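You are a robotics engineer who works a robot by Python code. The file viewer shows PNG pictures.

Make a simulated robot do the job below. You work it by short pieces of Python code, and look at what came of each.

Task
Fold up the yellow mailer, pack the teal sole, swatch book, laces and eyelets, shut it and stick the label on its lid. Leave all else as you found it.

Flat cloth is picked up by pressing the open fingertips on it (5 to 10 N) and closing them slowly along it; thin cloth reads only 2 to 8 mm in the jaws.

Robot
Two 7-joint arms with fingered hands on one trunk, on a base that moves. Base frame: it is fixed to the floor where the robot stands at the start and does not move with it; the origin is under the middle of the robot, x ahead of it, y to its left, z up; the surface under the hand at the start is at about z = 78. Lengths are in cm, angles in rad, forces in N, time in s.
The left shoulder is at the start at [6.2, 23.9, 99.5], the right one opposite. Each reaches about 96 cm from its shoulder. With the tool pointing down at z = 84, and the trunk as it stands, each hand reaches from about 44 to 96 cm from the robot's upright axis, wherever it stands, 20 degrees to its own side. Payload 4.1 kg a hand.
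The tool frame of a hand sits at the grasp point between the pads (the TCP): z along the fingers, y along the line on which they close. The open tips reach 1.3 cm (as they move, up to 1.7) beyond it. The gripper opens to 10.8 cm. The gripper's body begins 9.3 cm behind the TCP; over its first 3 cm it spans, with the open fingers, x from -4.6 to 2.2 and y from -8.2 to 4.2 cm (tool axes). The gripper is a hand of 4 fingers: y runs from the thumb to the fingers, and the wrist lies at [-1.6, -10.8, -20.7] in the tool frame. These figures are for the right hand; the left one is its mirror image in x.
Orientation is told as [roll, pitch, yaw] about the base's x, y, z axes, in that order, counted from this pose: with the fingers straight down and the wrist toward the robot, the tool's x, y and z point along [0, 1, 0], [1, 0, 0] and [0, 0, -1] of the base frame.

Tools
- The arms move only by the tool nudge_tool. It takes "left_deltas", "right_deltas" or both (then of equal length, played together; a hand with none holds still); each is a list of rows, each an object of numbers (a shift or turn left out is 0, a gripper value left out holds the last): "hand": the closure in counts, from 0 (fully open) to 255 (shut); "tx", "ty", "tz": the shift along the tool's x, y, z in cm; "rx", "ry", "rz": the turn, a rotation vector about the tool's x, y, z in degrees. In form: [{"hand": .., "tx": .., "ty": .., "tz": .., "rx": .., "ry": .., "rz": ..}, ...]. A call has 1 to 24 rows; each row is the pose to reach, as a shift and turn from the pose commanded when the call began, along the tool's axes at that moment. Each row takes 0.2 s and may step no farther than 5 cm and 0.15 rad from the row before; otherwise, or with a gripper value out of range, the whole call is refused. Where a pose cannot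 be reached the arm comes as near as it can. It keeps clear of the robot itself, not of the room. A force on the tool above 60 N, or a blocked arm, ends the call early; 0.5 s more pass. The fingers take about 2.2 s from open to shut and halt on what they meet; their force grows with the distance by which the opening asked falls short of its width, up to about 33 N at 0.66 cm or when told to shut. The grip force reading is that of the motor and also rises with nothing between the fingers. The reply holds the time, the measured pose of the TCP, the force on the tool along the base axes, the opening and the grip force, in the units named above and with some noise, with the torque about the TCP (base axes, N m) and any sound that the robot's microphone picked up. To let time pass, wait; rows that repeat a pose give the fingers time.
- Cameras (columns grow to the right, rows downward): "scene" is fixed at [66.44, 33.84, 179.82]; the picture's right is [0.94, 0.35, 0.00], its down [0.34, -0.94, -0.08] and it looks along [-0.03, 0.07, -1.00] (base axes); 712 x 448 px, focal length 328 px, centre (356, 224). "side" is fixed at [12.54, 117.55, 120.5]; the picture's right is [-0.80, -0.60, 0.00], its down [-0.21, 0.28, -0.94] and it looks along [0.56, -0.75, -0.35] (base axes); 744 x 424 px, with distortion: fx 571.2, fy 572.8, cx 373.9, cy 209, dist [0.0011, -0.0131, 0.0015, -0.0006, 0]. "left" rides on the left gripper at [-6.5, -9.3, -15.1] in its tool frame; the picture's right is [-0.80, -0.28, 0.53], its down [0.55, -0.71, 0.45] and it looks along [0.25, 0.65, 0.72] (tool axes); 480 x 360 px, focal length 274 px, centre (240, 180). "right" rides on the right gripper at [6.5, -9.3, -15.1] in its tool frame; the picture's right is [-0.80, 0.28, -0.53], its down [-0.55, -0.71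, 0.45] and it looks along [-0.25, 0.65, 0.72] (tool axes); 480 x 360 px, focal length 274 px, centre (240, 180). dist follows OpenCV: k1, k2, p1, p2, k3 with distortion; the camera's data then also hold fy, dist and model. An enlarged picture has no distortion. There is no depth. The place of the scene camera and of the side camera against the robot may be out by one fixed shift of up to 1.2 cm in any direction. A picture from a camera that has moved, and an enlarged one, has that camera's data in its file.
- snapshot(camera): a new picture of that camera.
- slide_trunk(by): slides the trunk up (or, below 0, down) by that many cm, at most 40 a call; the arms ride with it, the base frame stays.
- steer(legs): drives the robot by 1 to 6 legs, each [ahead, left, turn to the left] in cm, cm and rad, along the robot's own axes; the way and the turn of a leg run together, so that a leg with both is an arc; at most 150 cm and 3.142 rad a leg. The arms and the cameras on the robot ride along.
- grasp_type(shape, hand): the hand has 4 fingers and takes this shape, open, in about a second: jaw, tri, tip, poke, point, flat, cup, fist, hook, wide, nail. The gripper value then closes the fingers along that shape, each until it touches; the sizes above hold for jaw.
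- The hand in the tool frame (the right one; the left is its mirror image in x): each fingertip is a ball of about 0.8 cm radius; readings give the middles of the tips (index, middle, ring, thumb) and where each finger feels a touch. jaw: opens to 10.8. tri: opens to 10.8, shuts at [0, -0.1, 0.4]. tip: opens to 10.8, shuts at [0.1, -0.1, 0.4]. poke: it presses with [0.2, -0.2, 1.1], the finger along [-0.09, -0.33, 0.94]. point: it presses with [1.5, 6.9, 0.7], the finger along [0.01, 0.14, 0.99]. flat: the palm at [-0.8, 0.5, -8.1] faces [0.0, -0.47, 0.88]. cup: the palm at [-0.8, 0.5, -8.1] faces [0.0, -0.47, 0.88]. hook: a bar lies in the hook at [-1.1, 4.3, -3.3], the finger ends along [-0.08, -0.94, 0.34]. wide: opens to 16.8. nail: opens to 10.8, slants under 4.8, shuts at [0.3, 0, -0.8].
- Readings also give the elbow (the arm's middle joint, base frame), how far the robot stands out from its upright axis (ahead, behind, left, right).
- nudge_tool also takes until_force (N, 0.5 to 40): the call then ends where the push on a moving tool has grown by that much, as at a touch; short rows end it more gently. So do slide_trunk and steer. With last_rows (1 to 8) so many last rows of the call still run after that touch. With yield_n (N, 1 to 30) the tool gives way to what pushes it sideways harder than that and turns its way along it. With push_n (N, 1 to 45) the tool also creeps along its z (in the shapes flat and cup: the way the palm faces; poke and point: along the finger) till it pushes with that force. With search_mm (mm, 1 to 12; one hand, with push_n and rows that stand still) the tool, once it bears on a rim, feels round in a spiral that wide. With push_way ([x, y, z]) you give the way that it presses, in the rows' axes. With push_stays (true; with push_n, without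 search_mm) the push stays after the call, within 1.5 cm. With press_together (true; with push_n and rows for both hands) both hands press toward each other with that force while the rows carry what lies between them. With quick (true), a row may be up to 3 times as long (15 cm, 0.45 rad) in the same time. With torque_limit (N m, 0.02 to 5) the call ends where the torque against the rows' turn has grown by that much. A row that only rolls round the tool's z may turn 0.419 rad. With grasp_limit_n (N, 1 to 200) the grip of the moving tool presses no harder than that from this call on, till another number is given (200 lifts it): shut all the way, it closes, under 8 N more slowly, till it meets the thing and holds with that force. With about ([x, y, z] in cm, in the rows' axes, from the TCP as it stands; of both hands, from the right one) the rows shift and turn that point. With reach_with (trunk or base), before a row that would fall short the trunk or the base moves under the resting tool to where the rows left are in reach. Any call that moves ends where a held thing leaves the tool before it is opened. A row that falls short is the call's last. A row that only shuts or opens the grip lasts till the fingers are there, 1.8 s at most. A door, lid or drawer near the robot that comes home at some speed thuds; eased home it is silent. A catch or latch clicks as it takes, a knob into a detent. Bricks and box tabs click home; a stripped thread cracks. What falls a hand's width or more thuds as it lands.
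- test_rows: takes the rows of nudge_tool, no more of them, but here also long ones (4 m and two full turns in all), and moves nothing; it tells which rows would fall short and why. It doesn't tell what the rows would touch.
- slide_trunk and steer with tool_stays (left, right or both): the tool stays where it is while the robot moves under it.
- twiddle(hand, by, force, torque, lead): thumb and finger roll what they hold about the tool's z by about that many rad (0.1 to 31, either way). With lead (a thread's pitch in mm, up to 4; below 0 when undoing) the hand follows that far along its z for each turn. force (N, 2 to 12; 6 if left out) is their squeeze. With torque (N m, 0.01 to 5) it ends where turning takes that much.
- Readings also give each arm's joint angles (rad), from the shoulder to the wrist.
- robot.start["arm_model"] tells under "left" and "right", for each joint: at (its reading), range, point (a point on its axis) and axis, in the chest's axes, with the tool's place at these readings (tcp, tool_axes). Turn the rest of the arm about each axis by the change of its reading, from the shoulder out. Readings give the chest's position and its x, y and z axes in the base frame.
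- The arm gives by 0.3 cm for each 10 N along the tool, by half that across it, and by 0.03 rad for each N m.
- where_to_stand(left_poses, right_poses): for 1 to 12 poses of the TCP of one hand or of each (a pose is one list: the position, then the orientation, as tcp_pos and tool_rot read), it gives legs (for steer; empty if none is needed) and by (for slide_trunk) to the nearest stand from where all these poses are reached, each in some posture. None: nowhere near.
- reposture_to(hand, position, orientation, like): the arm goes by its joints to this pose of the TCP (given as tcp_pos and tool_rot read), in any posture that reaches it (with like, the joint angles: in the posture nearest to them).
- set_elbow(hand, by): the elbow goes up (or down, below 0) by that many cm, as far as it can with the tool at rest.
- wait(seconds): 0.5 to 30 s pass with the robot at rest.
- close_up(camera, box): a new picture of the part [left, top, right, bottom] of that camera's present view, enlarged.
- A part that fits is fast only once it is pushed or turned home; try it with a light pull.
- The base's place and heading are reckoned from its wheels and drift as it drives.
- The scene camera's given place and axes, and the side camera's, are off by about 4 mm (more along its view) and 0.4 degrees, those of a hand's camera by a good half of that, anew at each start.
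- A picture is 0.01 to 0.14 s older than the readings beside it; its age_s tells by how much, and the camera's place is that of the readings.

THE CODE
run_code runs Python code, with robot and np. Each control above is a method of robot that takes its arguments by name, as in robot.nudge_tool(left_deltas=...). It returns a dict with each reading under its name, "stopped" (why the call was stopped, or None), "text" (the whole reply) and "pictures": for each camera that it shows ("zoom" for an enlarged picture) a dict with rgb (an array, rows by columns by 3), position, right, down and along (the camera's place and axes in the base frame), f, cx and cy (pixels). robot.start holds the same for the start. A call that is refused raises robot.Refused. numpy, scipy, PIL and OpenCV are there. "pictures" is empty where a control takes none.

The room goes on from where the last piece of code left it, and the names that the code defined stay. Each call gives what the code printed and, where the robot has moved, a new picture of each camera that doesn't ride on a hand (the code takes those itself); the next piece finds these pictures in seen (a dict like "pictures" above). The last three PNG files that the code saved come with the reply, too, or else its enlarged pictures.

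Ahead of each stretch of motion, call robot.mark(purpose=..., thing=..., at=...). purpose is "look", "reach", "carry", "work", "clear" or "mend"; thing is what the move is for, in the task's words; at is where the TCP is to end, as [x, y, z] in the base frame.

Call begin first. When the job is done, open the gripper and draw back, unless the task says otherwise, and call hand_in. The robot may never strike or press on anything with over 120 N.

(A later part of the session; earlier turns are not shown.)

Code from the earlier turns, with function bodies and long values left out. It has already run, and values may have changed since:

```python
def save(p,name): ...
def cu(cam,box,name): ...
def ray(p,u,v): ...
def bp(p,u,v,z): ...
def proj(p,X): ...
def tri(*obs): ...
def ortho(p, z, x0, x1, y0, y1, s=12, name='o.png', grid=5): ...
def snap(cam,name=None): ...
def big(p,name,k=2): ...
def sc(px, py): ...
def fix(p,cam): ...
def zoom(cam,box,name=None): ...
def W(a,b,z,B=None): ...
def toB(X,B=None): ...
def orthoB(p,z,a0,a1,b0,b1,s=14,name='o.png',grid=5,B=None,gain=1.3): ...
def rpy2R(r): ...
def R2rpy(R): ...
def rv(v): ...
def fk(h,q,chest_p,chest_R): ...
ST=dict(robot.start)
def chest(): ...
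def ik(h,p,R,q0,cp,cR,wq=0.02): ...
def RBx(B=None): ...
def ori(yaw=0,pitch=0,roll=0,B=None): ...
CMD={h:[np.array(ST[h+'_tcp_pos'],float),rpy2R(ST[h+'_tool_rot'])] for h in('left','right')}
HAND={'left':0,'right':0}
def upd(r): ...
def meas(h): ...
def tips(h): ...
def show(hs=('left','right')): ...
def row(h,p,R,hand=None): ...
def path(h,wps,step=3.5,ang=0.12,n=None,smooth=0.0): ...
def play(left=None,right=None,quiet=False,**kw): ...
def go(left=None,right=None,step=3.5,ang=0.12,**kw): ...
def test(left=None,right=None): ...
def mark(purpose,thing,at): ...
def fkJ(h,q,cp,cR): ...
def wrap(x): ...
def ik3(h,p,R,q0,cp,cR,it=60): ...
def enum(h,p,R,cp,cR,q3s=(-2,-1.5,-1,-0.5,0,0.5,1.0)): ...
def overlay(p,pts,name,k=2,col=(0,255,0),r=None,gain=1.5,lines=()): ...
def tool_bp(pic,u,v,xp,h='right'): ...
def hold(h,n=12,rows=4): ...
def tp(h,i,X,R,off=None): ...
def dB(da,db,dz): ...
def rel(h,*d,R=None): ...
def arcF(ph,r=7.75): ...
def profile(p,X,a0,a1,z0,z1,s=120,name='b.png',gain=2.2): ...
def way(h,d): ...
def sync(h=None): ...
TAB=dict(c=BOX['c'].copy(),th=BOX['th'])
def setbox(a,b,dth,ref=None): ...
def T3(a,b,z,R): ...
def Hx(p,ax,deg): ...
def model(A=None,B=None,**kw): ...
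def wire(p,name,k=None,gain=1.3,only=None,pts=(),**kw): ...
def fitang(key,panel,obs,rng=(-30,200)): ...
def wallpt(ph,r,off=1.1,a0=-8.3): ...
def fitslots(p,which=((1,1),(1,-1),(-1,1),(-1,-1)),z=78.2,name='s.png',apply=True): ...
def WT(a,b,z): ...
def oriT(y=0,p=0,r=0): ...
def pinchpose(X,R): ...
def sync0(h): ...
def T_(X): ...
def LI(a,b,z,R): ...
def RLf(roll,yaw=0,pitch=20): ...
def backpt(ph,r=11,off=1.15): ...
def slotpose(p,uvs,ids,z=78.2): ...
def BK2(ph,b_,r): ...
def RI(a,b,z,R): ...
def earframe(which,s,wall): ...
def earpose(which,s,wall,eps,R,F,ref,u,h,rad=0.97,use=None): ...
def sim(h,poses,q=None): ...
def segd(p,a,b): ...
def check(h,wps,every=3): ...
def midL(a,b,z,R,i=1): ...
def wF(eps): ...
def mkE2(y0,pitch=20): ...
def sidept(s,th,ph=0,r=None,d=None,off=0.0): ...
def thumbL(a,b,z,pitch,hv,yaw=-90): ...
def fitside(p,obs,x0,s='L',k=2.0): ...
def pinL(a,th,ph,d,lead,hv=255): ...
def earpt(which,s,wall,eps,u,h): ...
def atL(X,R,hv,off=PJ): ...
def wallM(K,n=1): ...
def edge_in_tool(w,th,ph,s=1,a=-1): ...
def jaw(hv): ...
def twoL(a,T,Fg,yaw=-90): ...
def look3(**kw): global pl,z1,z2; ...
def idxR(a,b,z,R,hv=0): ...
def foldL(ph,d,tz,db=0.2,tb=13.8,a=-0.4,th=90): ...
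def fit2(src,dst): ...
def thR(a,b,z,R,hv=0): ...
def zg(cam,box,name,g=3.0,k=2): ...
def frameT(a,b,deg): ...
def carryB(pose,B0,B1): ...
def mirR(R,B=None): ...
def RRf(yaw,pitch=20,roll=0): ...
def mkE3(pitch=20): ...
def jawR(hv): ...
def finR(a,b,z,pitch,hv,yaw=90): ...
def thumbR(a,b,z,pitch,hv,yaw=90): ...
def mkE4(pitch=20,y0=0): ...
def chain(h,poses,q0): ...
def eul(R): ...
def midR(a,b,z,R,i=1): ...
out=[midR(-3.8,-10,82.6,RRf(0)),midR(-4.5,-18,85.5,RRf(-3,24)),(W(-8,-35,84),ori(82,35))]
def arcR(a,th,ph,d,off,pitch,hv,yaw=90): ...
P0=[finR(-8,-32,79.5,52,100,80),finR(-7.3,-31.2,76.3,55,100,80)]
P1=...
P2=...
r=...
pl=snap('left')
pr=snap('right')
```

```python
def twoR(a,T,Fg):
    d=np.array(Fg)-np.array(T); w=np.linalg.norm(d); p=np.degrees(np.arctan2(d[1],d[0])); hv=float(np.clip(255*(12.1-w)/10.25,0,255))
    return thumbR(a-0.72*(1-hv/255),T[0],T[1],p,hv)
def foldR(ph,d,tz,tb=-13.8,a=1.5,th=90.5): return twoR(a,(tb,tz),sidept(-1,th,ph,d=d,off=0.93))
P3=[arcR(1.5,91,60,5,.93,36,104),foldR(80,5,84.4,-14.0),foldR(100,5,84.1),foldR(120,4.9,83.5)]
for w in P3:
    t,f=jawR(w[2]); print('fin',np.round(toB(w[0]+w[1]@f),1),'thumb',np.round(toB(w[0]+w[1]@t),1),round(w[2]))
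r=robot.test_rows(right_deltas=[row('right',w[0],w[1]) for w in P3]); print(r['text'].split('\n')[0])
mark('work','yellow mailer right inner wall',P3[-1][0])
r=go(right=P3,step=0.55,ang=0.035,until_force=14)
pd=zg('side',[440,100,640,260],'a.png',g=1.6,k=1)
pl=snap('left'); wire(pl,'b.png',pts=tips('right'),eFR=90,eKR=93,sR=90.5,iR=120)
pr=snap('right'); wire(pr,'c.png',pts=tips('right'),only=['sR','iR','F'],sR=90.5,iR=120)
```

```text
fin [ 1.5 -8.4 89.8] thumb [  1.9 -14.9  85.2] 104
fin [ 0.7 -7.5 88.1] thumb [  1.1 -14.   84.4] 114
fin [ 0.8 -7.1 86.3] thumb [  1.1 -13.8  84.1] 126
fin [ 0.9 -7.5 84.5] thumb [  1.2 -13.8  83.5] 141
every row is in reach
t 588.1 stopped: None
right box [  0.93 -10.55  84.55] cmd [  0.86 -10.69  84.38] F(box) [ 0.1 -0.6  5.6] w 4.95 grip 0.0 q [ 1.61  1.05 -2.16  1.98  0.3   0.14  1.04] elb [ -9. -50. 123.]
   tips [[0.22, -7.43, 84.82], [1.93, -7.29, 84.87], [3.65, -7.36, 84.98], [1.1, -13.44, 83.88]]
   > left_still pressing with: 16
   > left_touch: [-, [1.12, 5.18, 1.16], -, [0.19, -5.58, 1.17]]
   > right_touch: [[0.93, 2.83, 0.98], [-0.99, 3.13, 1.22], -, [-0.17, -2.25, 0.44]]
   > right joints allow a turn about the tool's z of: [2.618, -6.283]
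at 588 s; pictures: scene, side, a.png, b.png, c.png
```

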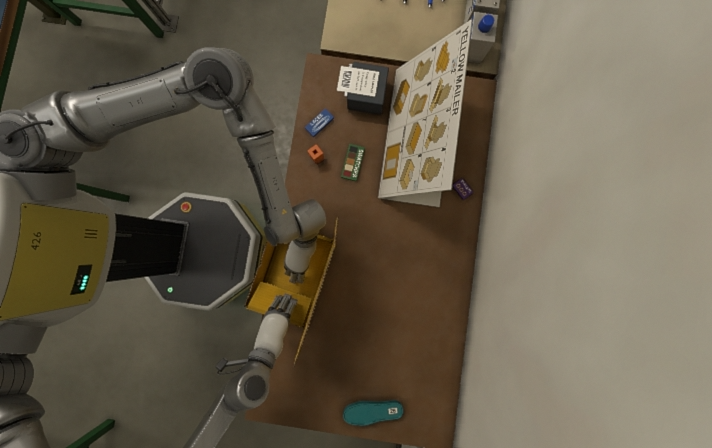

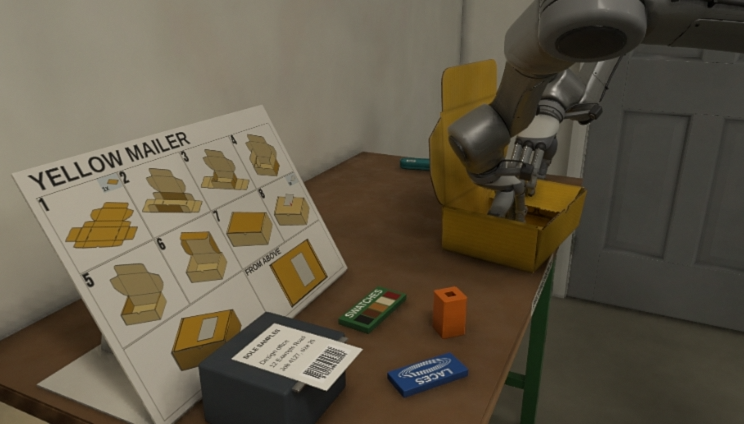

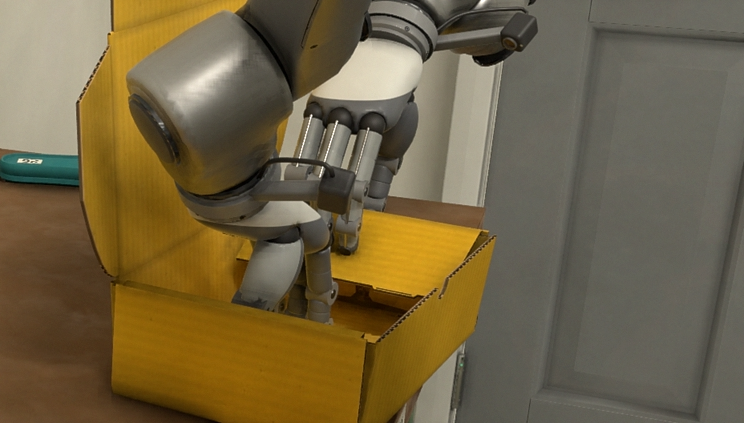

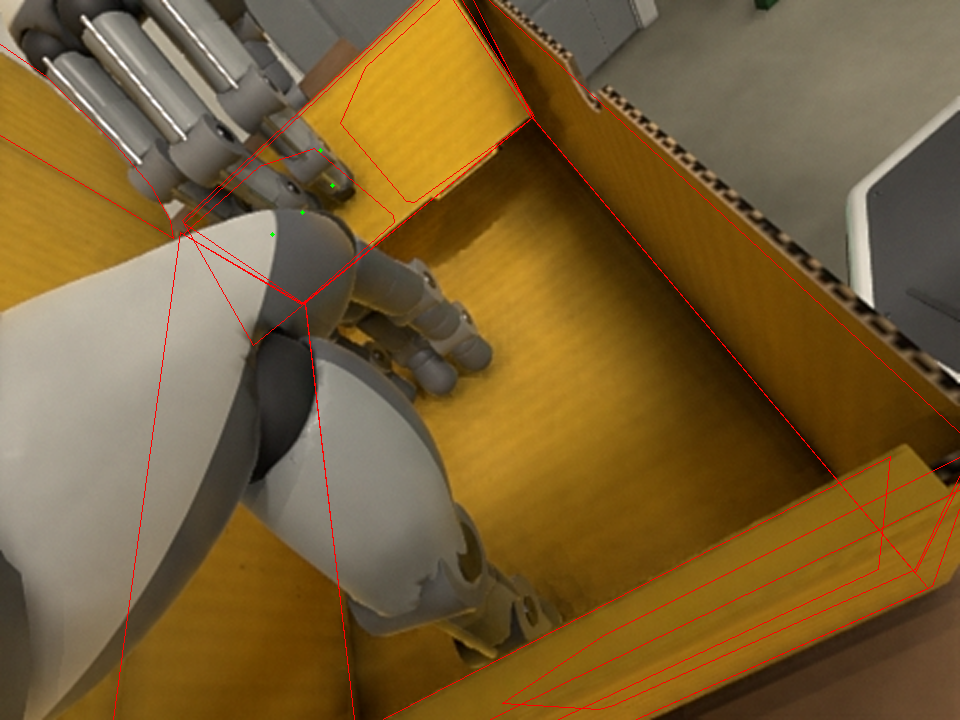

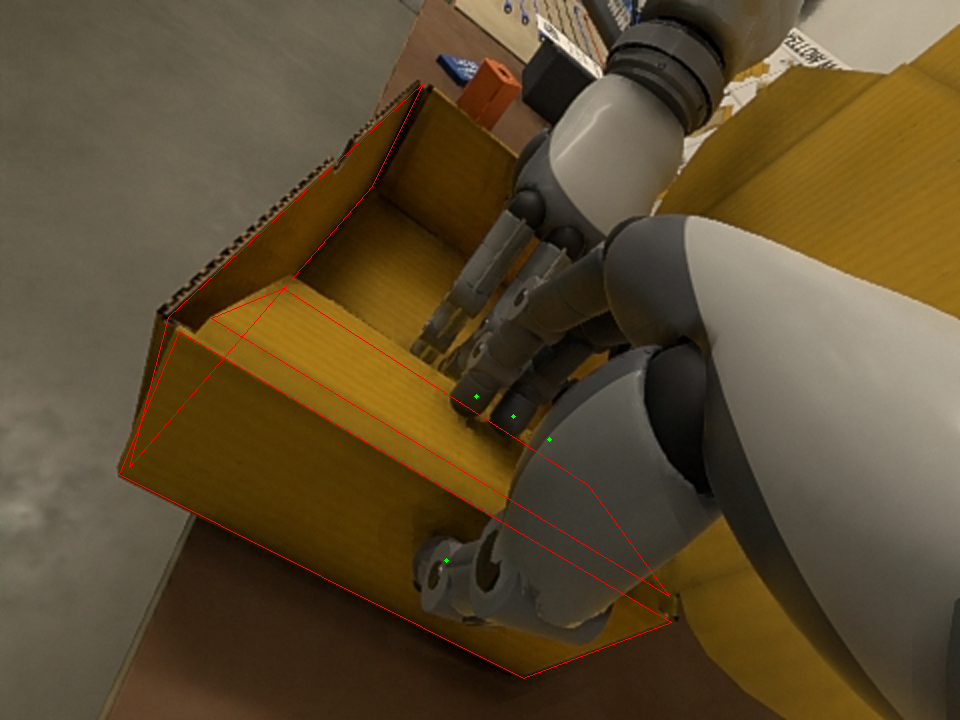

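```python
A=2.2
P4=[foldR(135,4.9,83.0,-13.7,a=A-0.5,th=91),foldR(150,4.9,82.4,-13.7,a=A-0.6,th=91),foldR(162,5.0,81.8,-13.7,a=A-0.7,th=91),foldR(172,5.1,81.3,-13.7,a=A-0.8,th=91)]
for w in P4:
    t,f=jawR(w[2]); print('fin',np.round(toB(w[0]+w[1]@f),1),'thumb',np.round(toB(w[0]+w[1]@t),1),round(w[2]))
mark('work','yellow mailer right inner wall',P4[-1][0])
r=go(right=P4,step=0.3,ang=0.02,until_force=20)
pd=zg('side',[440,100,640,260],'a.png',g=1.6,k=1)
pl=snap('left'); wire(pl,'b.png',pts=tips('right'),eFR=90,eKR=90,sR=90.5,iR=172)
pr=snap('right'); wire(pr,'c.png',pts=tips('right'),only=['sR','iR','F'],sR=90.5,iR=172)
```

```text
fin [ 1.2 -8.  83.2] thumb [  1.4 -13.7  83. ] 159
fin [ 1.2 -8.8 82.2] thumb [  1.4 -13.7  82.4] 180
fin [ 1.2 -9.7 81.4] thumb [  1.3 -13.7  81.8] 201
fin [  1.2 -10.5  80.9] thumb [  1.3 -13.7  81.3] 220
t 591.7 stopped: None
right box [  1.25 -11.54  82.4 ] cmd [  1.2  -11.97  81.49] F(box) [-0.7 -0.9 20.1] w 2.42 grip 25.4 q [ 1.84  0.85 -2.44  1.94  0.35  0.12  1.17] elb [ -7. -42. 129.]
   tips [[0.46, -9.93, 81.93], [2.26, -9.88, 82.0], [3.94, -9.86, 82.33], [1.19, -12.94, 82.42]]
   > left_still pressing with: 16
   > left_touch: [-, [0.88, 5.04, 1.22], -, [0.28, -5.8, 1.14]]
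   > right_touch: [[0.79, 1.17, 0.35], [-0.98, 1.24, 0.5], [-2.6, 1.09, 0.27], [-0.06, -0.94, 0.08]]
   > right joints allow a turn about the tool's z of: [2.618, -6.283]
at 592 s; pictures: scene, side, a.png, b.png, c.png
```

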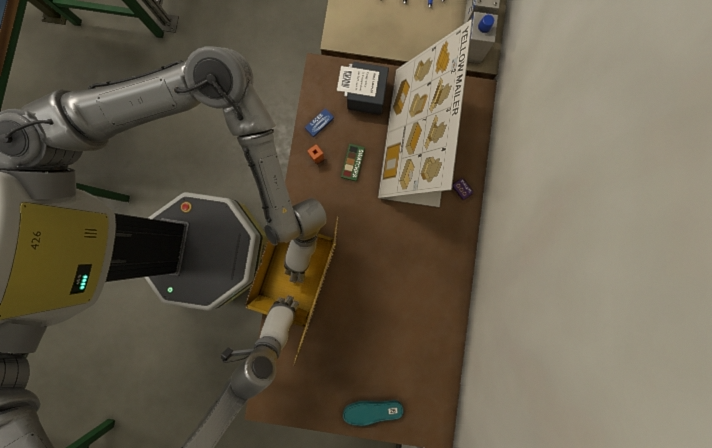

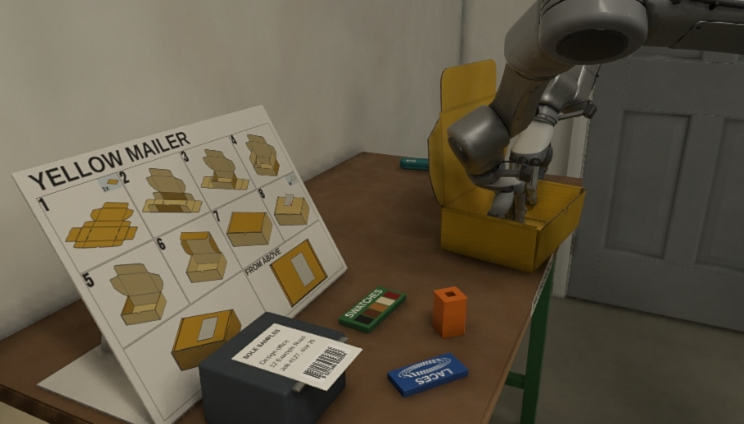

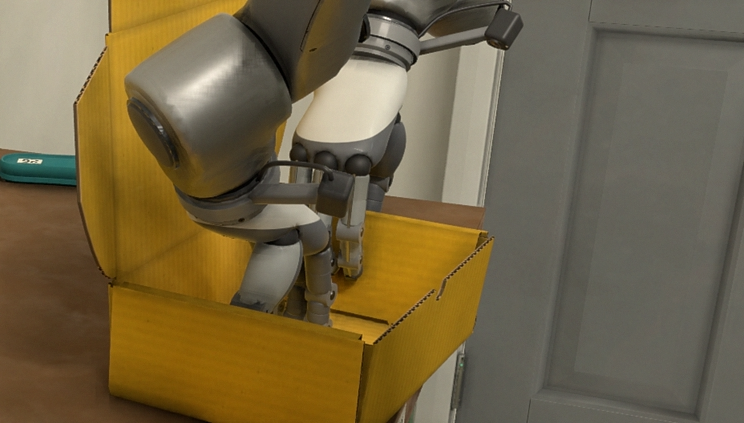

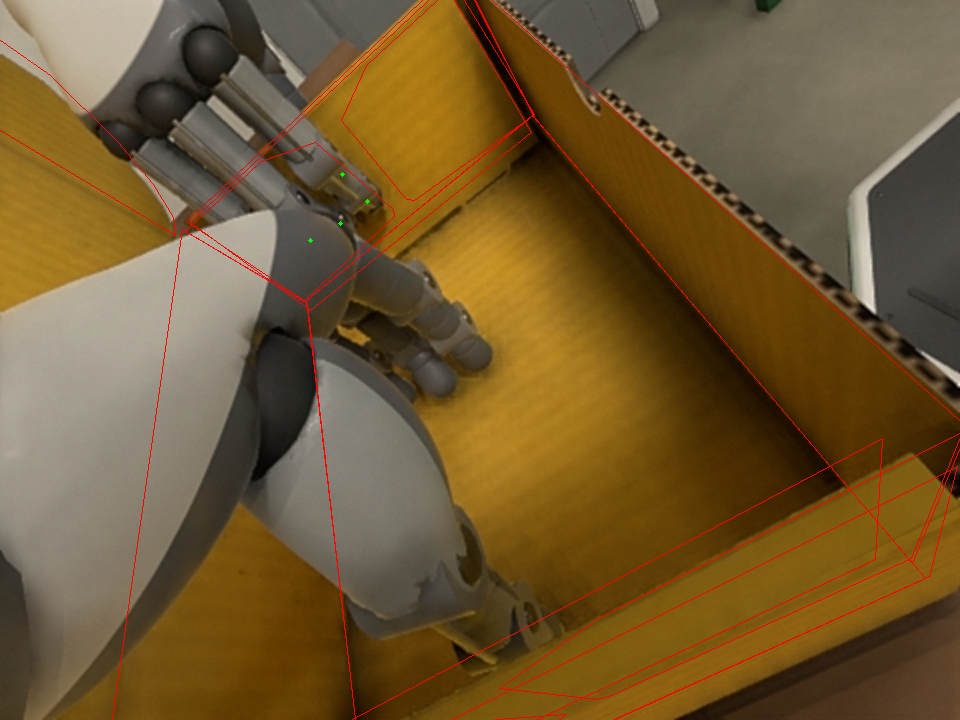

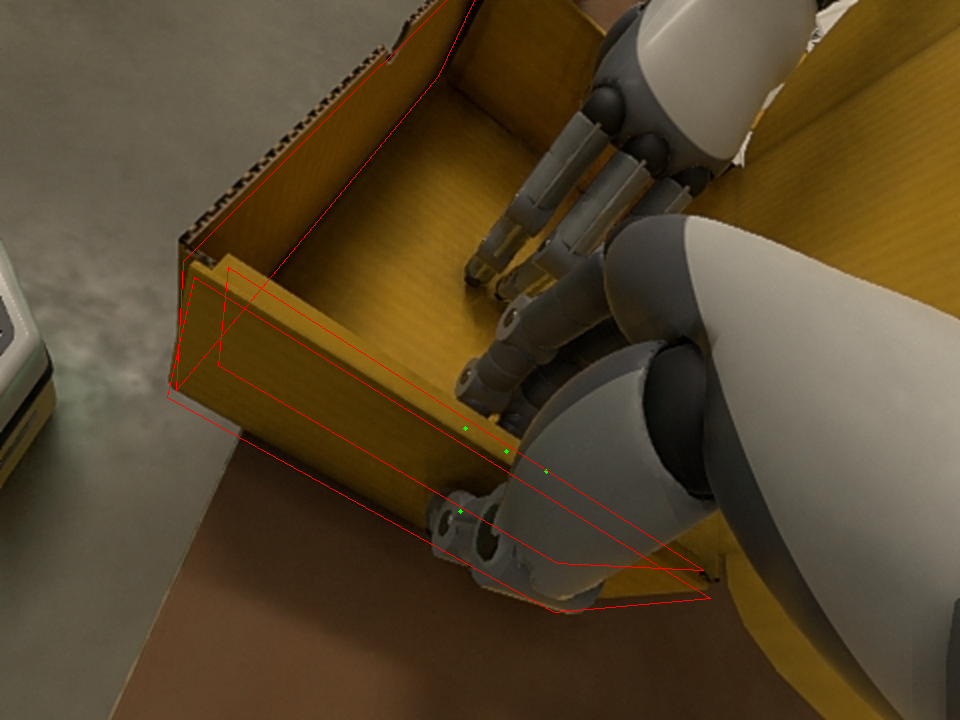

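```python
pm,Rm=meas('right')
tg=(pm+dB(0,-0.15,0.1),CMD['right'][1],255)
r=play(right=[(CMD['right'][0]*0.5+tg[0]*0.5,tg[1],235),tg,tg,tg,tg])
pd=zg('side',[500,160,620,260],'a.png',g=1.8,k=1)
pl=zg('left',[150,0,330,135],'b.png',g=1.8,k=2)
pz=zoom('scene',[235,225,345,345]); wire(pz,'c.png',eFR=90,eKR=90,sR=90,iR=180,only=['base','F','sL','sR'])
```

```text
t 593.2 stopped: None
right box [  1.25 -11.76  82.58] cmd [  1.25 -11.69  82.5 ] F(box) [ 0.1 -5.7  0. ] w 1.26 grip 32.6 q [ 1.85  0.85 -2.45  1.94  0.35  0.12  1.17] elb [ -7. -42. 130.]
   tips [[0.34, -10.65, 82.33], [2.24, -10.63, 82.29], [3.94, -10.58, 82.58], [1.23, -12.65, 82.57]]
   > left_mean force: [-0.33, 2.4, 15.64]
   > left_still pressing with: 16
   > left_touch: [-, [0.94, 4.86, 1.2], -, [0.25, -5.99, 1.1]]
   > right_mean force: [0.14, -7.42, 0.11]
   > right_touch: [[0.85, 0.56, 0.3], [-1.05, 0.63, 0.19], [-2.65, 0.59, -0.01], [0.05, -0.35, 0.07]]
   > right joints allow a turn about the tool's z of: [2.618, -6.283]
at 593 s; pictures: scene, side, a.png, b.png, c.png
```

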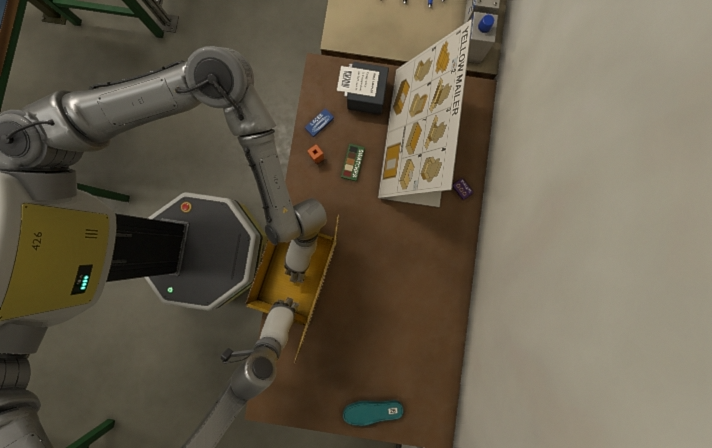

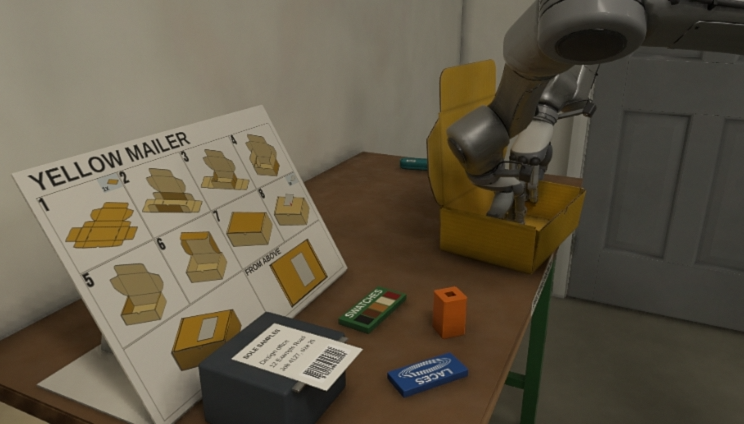

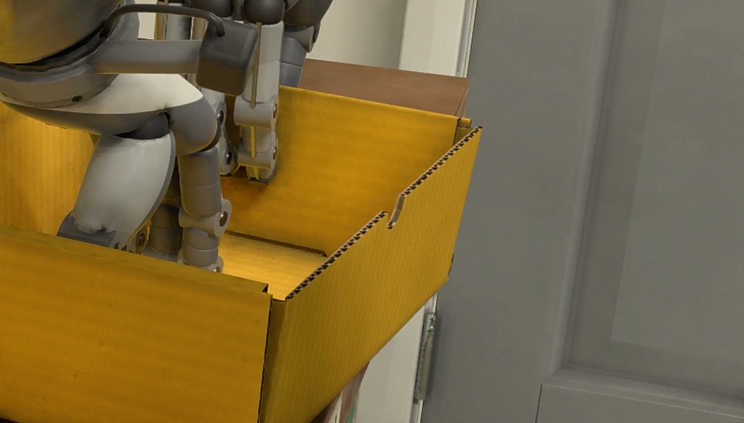

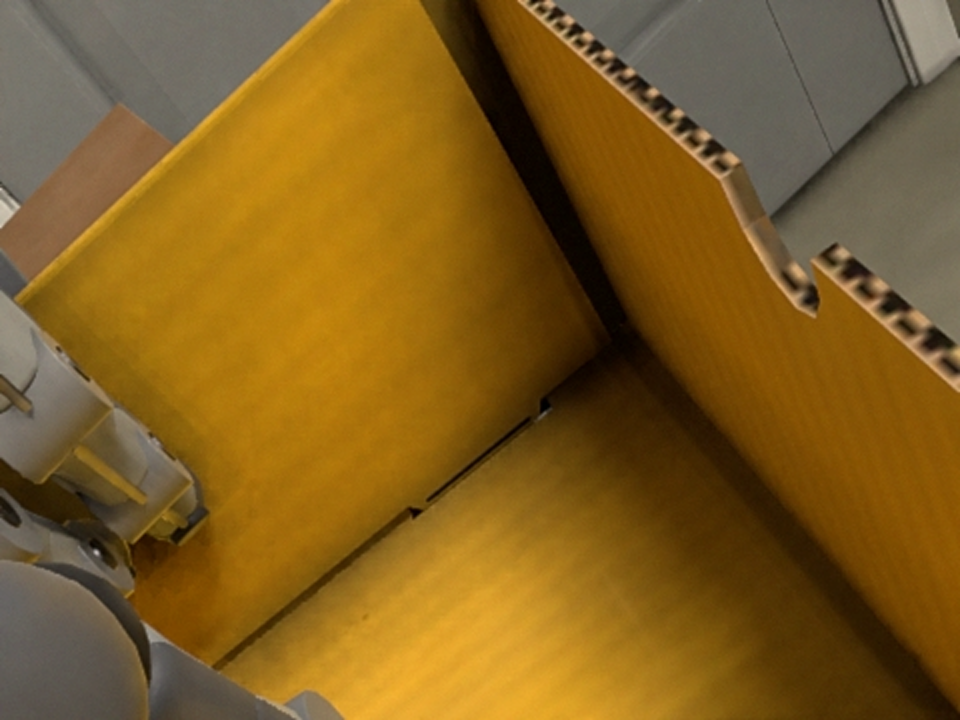

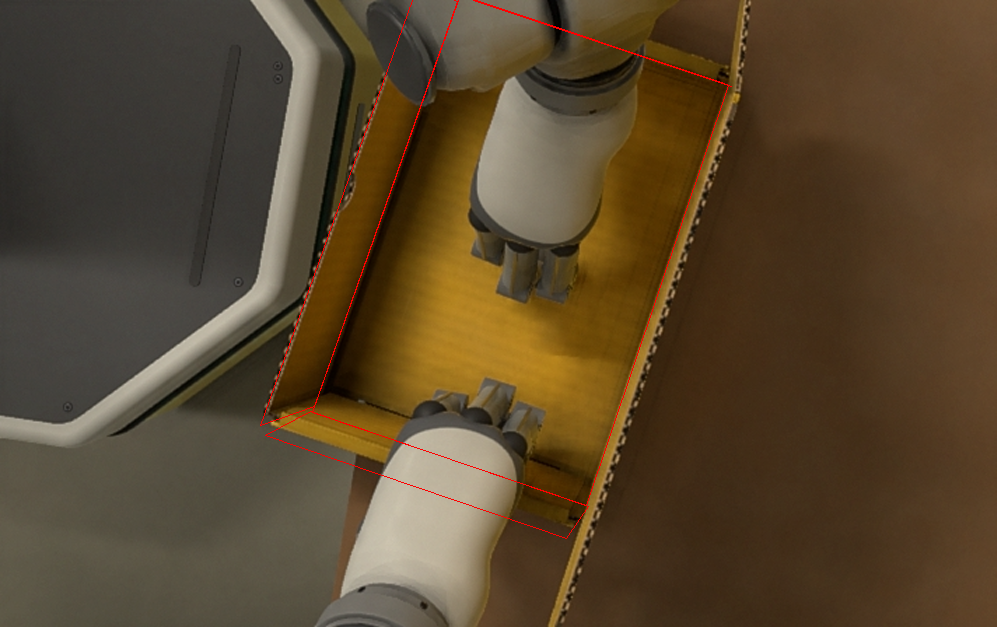

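```python
pz=zoom('scene',[235,225,345,345]); orthoB(pz,86.1,-12,12,-17,17,s=28,name='a.png',grid=2,gain=1.5)
pl=snap('left'); orthoB(pl,78.2,-10,6,-15,0,s=40,name='b.png',grid=1,gain=1.8)
pr=snap('right'); orthoB(pr,86.2,-11,5,-16,-6,s=50,name='c.png',grid=1,gain=2.2)
```

```text
at 593 s; pictures: a.png, b.png, c.png
```

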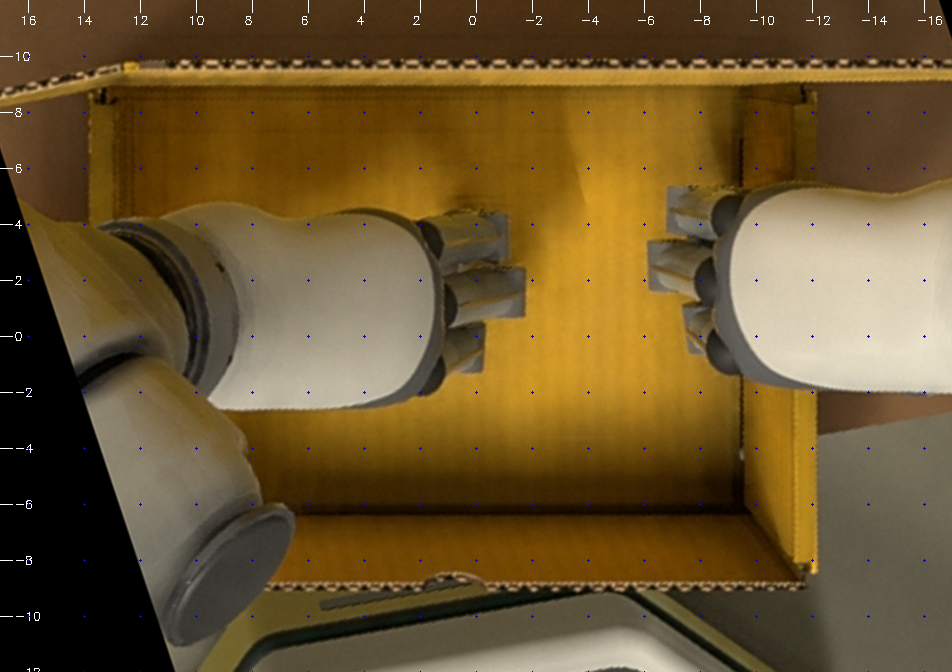

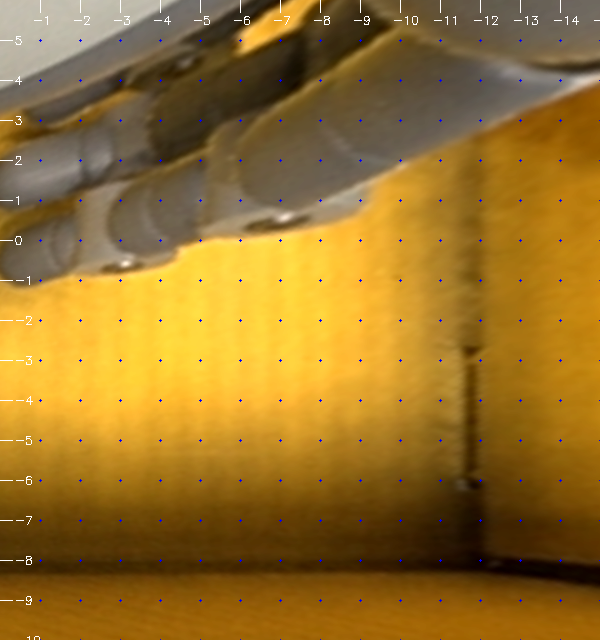

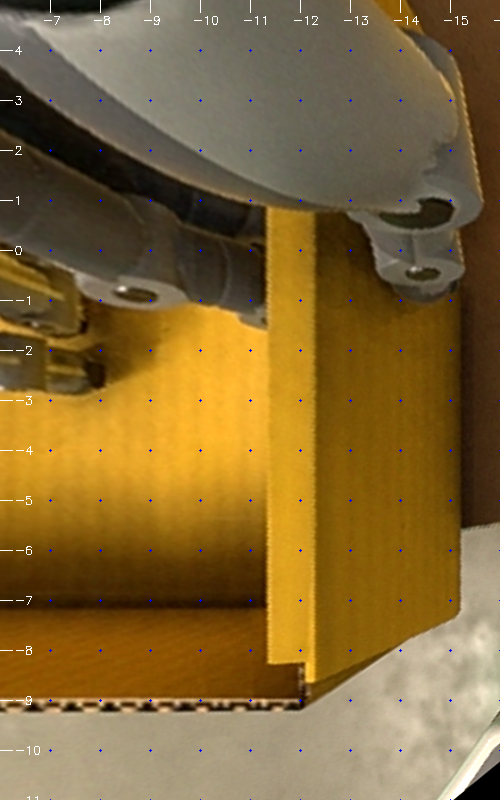

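```python
setbox(0.12,0.8,0.0)
IXL=np.array([-0.9,5.3,0.42])
for roll in(12,-12):
    R=ori(-82,10,roll); p=W(-6.2,-12.42,87.3)-R@IXL
    print(roll,'tcp',np.round(toB(p),1),'mid',np.round(toB(p+R@np.array([1,5.35,.4])),2),'thumb',np.round(toB(p+R@np.array([.6,-5.15,.3])),1),'ringMCP',np.round(toB(p+R@np.array([4.6,4.2,-9.3])),1),'wrist',np.round(toB(p+R@np.array([1.6,-10.8,-20.7])),1))
pm,Rm=meas('right'); print('R body corner',[np.round(toB(pm+Rm@np.array(v)),1) for v in([2.2,4.2,-9.3],[2.2,4.2,-12.3],[2.2,-8.2,-12.3],[6.5,-9.3,-15.1])])
print(ST['left_fingertips'])
```

```text
BOX in table frame [-9.24  2.77] -10.0
12 tcp [-6.2 -7.  87. ] mid [ -4.37 -12.14  87.72] thumb [-6.2 -2.  85.9] ringMCP [-3.3 -9.  97.6] wrist [-10.8   6.7 105.4]
-12 tcp [-6.  -7.1 86.6] mid [ -4.34 -12.27  86.94] thumb [-6.1 -2.1 85.3] ringMCP [ 0.8 -8.9 95.3] wrist [ -2.1   7.7 104.3]
R body corner [array([-1. , -7.6, 91.5]), array([-1. , -7.4, 94.5]), array([ -1.1, -19.8,  95.5]), array([ -5.4, -20.6,  98.4])]
[[-0.86, 5.23, 0.41], [0.9, 4.89, 0.21], [2.7, 5.27, -0.04], [0.63, -5.42, 0.32]]
at 593 s; pictures: none, as the robot has not moved
```

```python
Rp=ori(-82,10,12)
def idxL(a,b,z,R,hv=40): return (W(a,b,z)-R@IXL,R,hv)
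sync0('left'); sync('right')
wl=[(CMD['left'][0]+dB(-0.8,-0.6,4.5),CMD['left'][1]),(W(-5,0,89),Rp),idxL(-6.2,-11.5,89.3,Rp),idxL(-6.2,-12.42,88.2,Rp)]
r=robot.test_rows(left_deltas=[row('left',w[0],w[1]) for w in wl]); print(r['text'].split('\n')[0])
mark('reach','yellow mailer right rim',wl[-1][0])
lp=path('left',wl,step=2.2,ang=0.08)
r=play(left=lp,right=[(CMD['right'][0],CMD['right'][1],255)],grasp_limit_n=7)
pr=snap('right'); wire(pr,'a.png',pts=tips('left'),only=['sR','iR','F'],sR=90,iR=180,gain=1.8)
pl=snap('left'); wire(pl,'b.png',pts=tips('left'),only=['sR','iR','F','base'],sR=90,iR=180,gain=1.5)
pd=zg('side',[500,140,620,240],'c.png',g=1.8,k=1)
```

```text
every row is in reach
t 595.7 stopped: None
left box [-6.35 -7.24 86.96] cmd [-6.16 -7.04 87.87] F(box) [-0.5 -0.1  0.9] w 9.22 grip 0.0 q [ 2.13  0.52 -2.32  2.23  2.46  0.43 -0.77] elb [-18.  18. 137.]
   tips [[-6.38, -12.67, 87.22], [-4.63, -12.32, 87.63], [-2.99, -11.91, 88.39], [-6.48, -1.97, 85.95]]
right box [  1.23 -12.16  82.71] cmd [  1.13 -12.48  82.59] F(box) [-0.5 -0.2  1.5] w 0.97 grip 7.1 q [ 1.86  0.84 -2.44  1.94  0.36  0.12  1.17] elb [ -7. -42. 129.]
   tips [[0.33, -10.96, 82.23], [2.25, -10.91, 82.25], [3.93, -10.88, 82.64], [1.11, -13.11, 82.6]]
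   > right_touch: [[0.87, 0.55, 0.47], [-1.0, 0.56, 0.4], [-2.75, 0.58, 0.09], [0.14, -0.36, 0.18]]
   > left joints allow a turn about the tool's z of: [4.712, -0.524]
   > right joints allow a turn about the tool's z of: [1.571, -3.142]
at 596 s; pictures: scene, side, a.png, b.png, c.png
```

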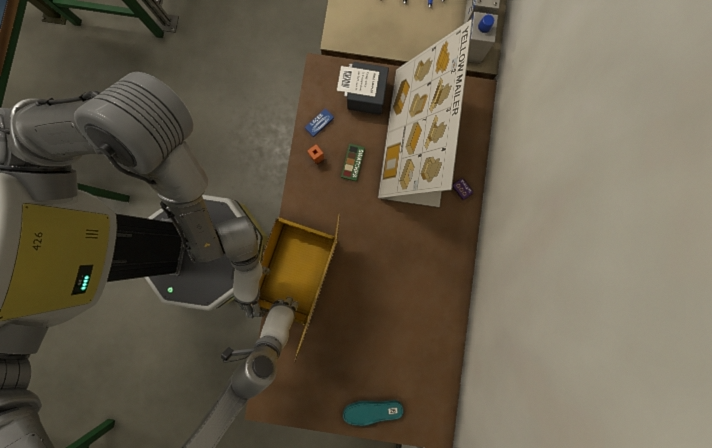

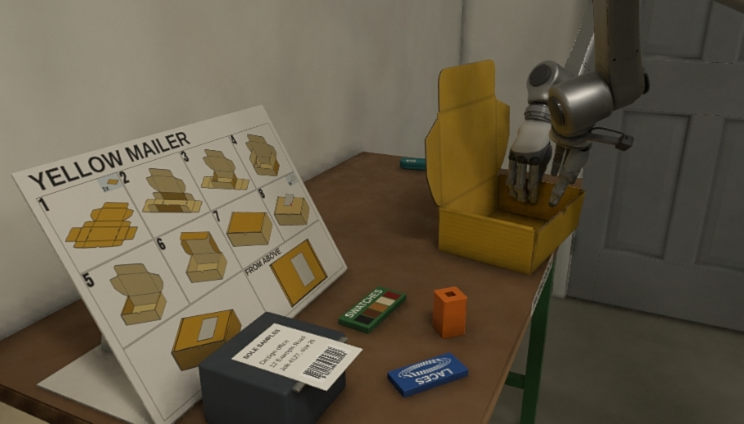

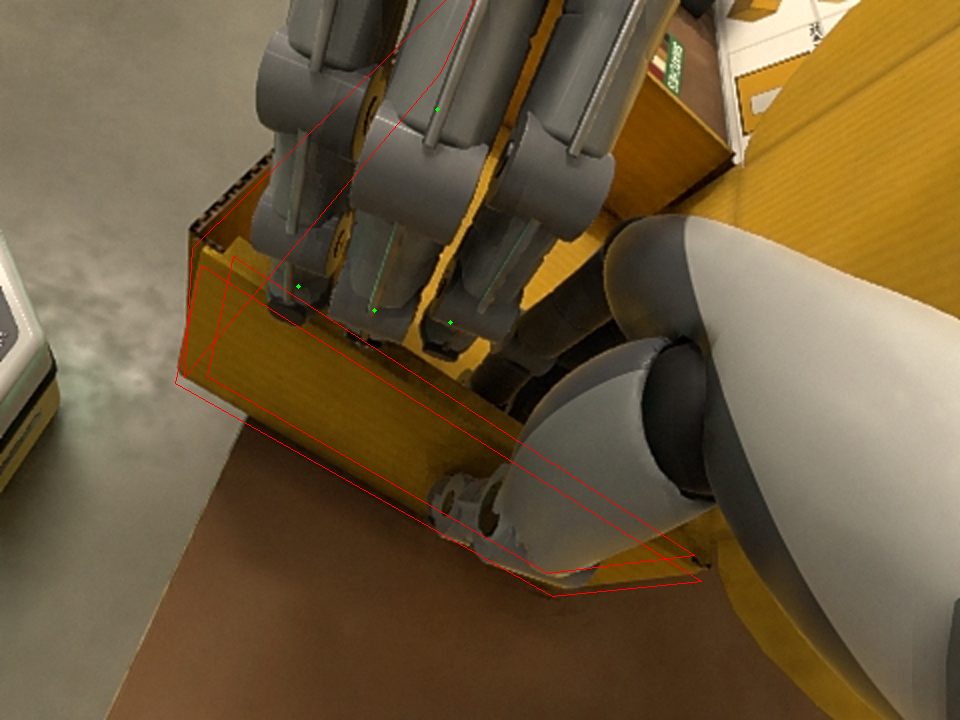

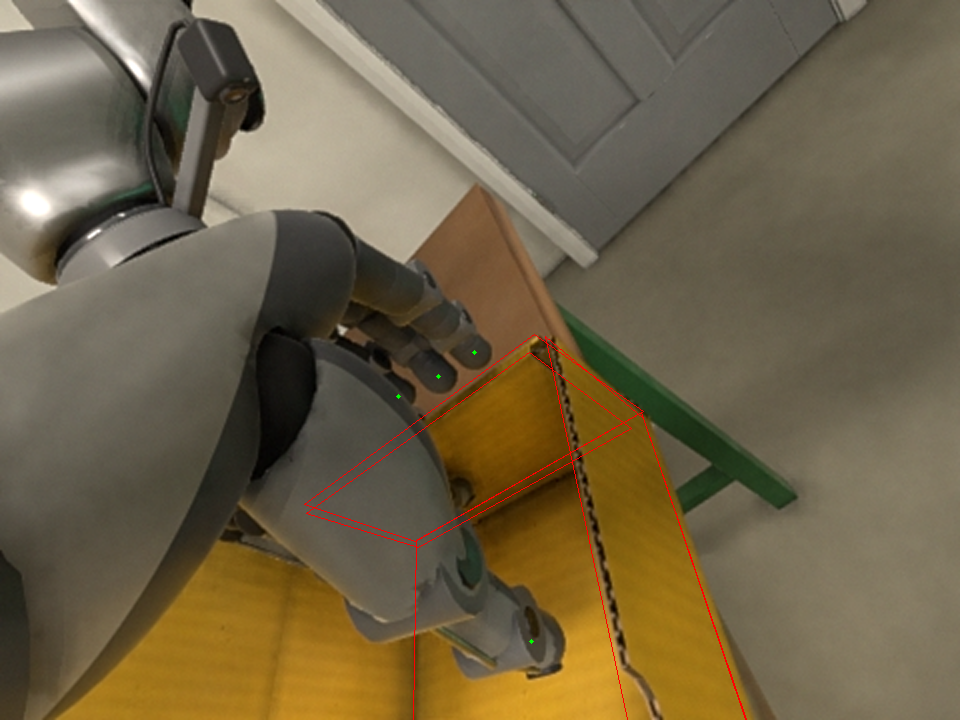

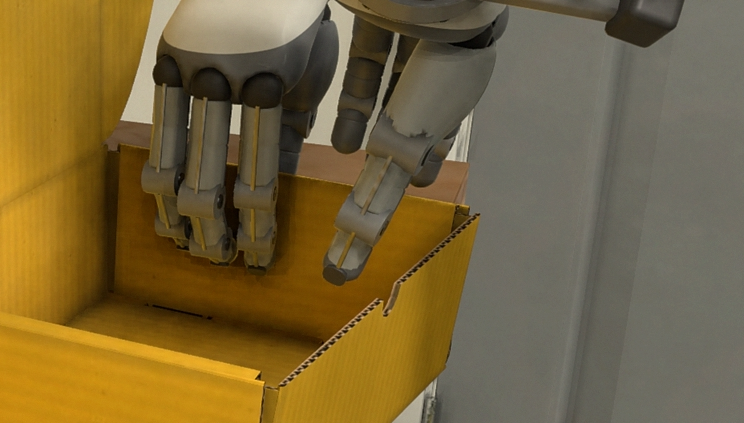

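```python
pz=zoom('scene',[235,205,355,335]); orthoB(pz,86.1,-12,12,-17,17,s=28,name='a.png',grid=2,gain=1.5)
pl=snap('left'); orthoB(pl,86.2,-11,0,-16,-6,s=50,name='b.png',grid=1,gain=1.8)
pr=snap('right'); orthoB(pr,86.2,-11,3,-16,-6,s=50,name='c.png',grid=1,gain=2.4)
```

```text
at 596 s; pictures: a.png, b.png, c.png
```

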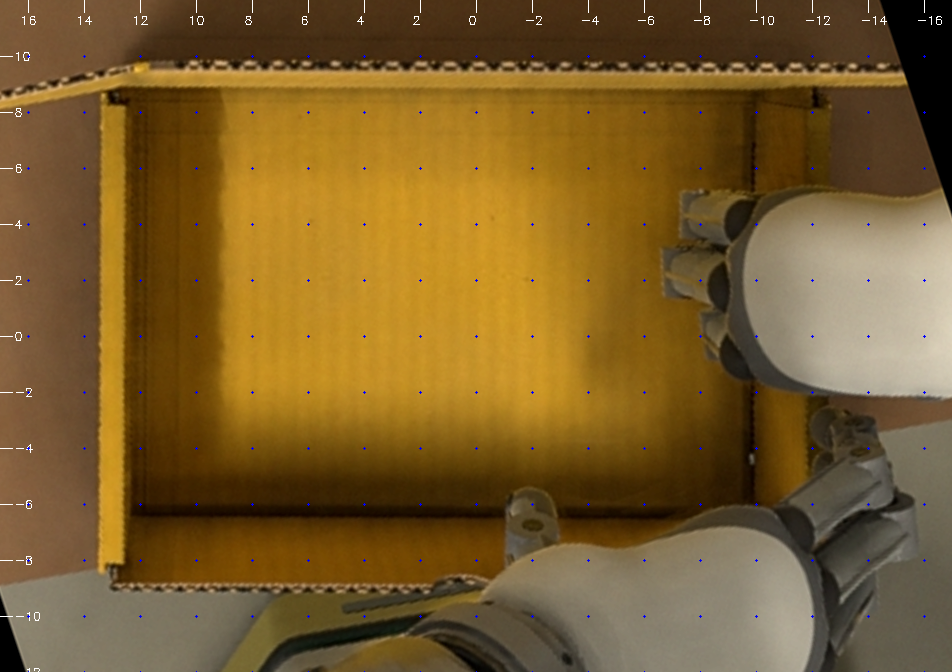

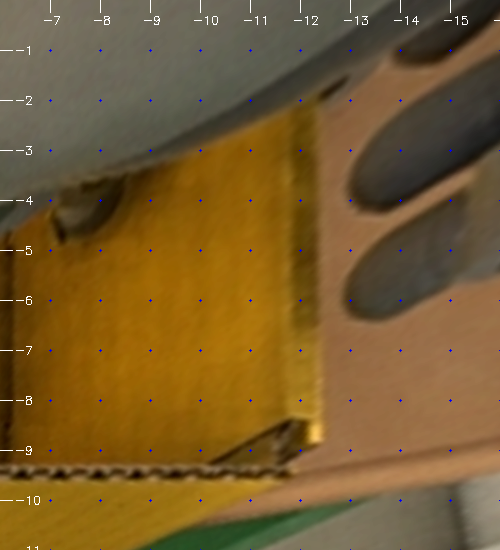

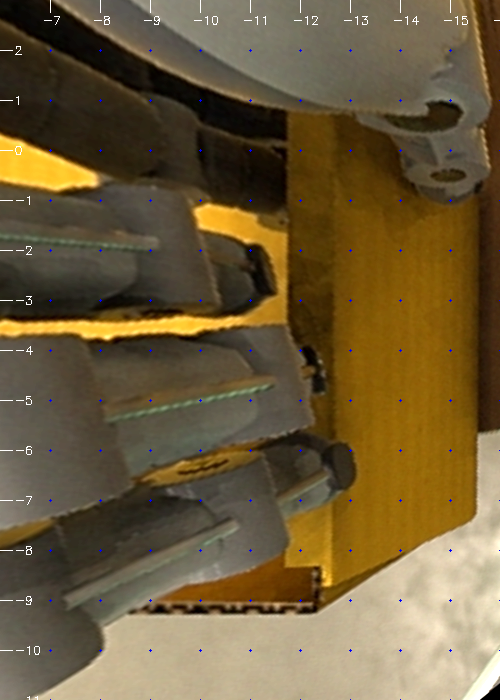

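```python
setbox(0.0,0.4,0.0); sync0('left')
it=toB(tips('left')[0]); print(it)
tg=(CMD['left'][0]+dB(0.9,0.55,-0.15),CMD['left'][1])
mark('work','yellow mailer right rim (seat the tabs)',tg[0]+dB(0,0,-0.5))
go(left=[tg],step=0.6,quiet=True)
r=robot.nudge_tool(left_deltas=[{'tz':0.0}]*8,push_n=24,push_way=way('left',(0,0,-1))); upd(r); sync('left'); show()
pd=zg('side',[500,140,620,240],'c.png',g=1.8,k=1)
pr=snap('right'); wire(pr,'a.png',pts=tips('left'),only=['sR','iR','F'],sR=90,iR=180,gain=1.8)
```

```text
BOX in table frame [-9.17  3.16] -10.0
[ -6.37759711 -13.07279418  87.2206255 ]
t 598.7 stopped: None
left box [-5.41 -7.22 86.  ] cmd [-5.29 -7.33 85.22] F(box) [-0.8  2.5 23.2] w 9.22 grip 0.0 q [ 2.05  0.56 -2.3   2.2   2.4   0.42 -0.79] elb [-18.  20. 135.]
   tips [[-5.43, -12.65, 86.61], [-3.61, -12.38, 86.94], [-2.12, -11.84, 87.7], [-5.49, -1.99, 84.76]]
right box [  1.18 -12.66  82.67] cmd [  1.13 -12.88  82.59] F(box) [ 0.7 -1.9  0.7] w 0.94 grip 7.2 q [ 1.85  0.84 -2.44  1.94  0.35  0.12  1.17] elb [ -7. -43. 129.]
   tips [[0.28, -11.58, 82.18], [2.06, -11.46, 82.26], [3.85, -11.45, 82.55], [1.15, -13.61, 82.43]]
   > left_mean force: [-1.98, 2.12, 17.07]
   > left_touch: [[-0.97, 5.17, 0.78], [0.49, 5.6, 1.17], -, -]
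   > right_mean force: [1.24, -1.24, 1.08]
   > right_touch: [[0.87, 0.59, 0.47], [-1.02, 0.6, 0.45], [-2.65, 0.5, -0.06], [0.06, -0.37, 0.23]]
   > left joints allow a turn about the tool's z of: [4.712, -0.524]
   > heard: click, click
at 599 s; pictures: scene, side, c.png, a.png
```

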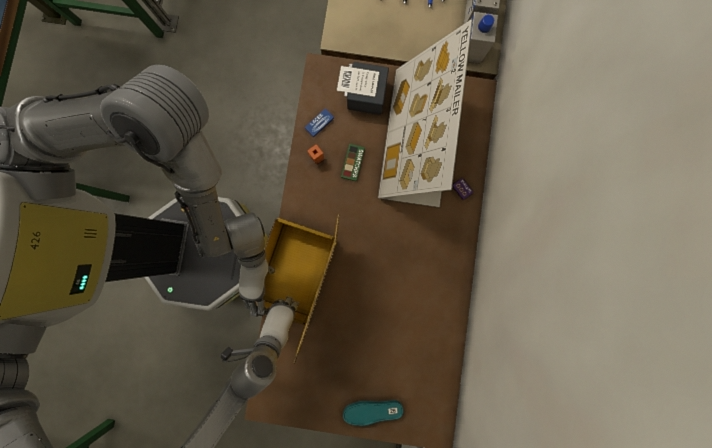

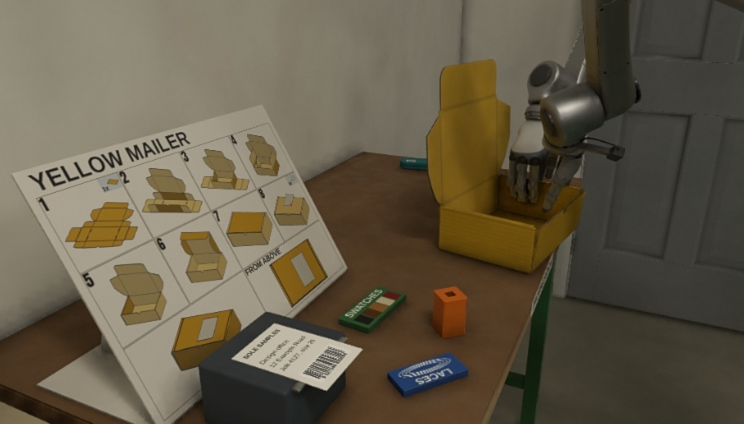

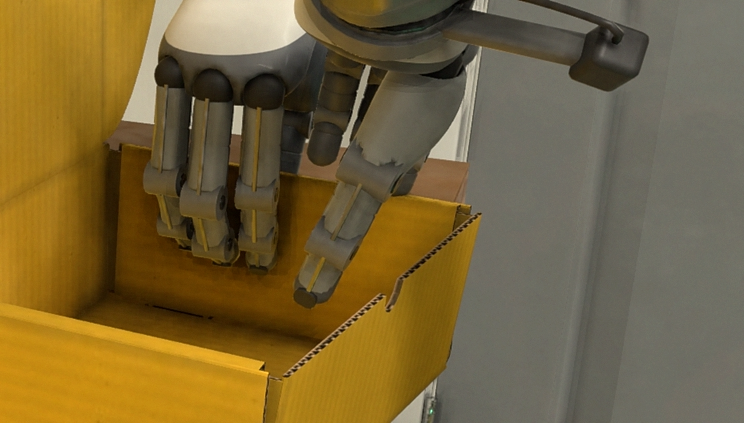

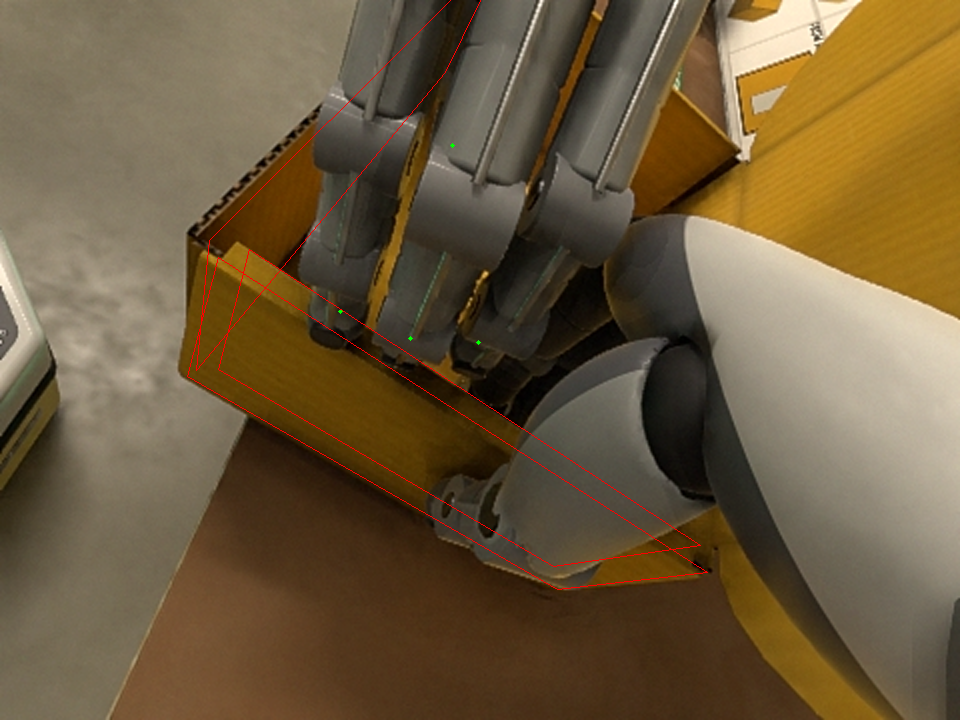

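```python
print(ST['stands out'],ST['robot x, y, heading'],ST['trunk travel left (down, up)'])
pe=zoom('scene',[400,150,500,230],'a.png')
orthoB(pe,79.3,26,46,24,44,s=40,name='b.png',B=TAB,grid=2,gain=1.5)
pz=zoom('scene',[330,380,420,445]); orthoB(pz,80.2,8,32,-44,-26,s=36,name='c.png',B=TAB,grid=2,gain=1.5)
```

```text
[61.1, 28.9, 33.4, 46.0] [-4.01, 8.74, 0.202] [-65.3, 28.7]
at 599 s; pictures: a.png, b.png, c.png
```

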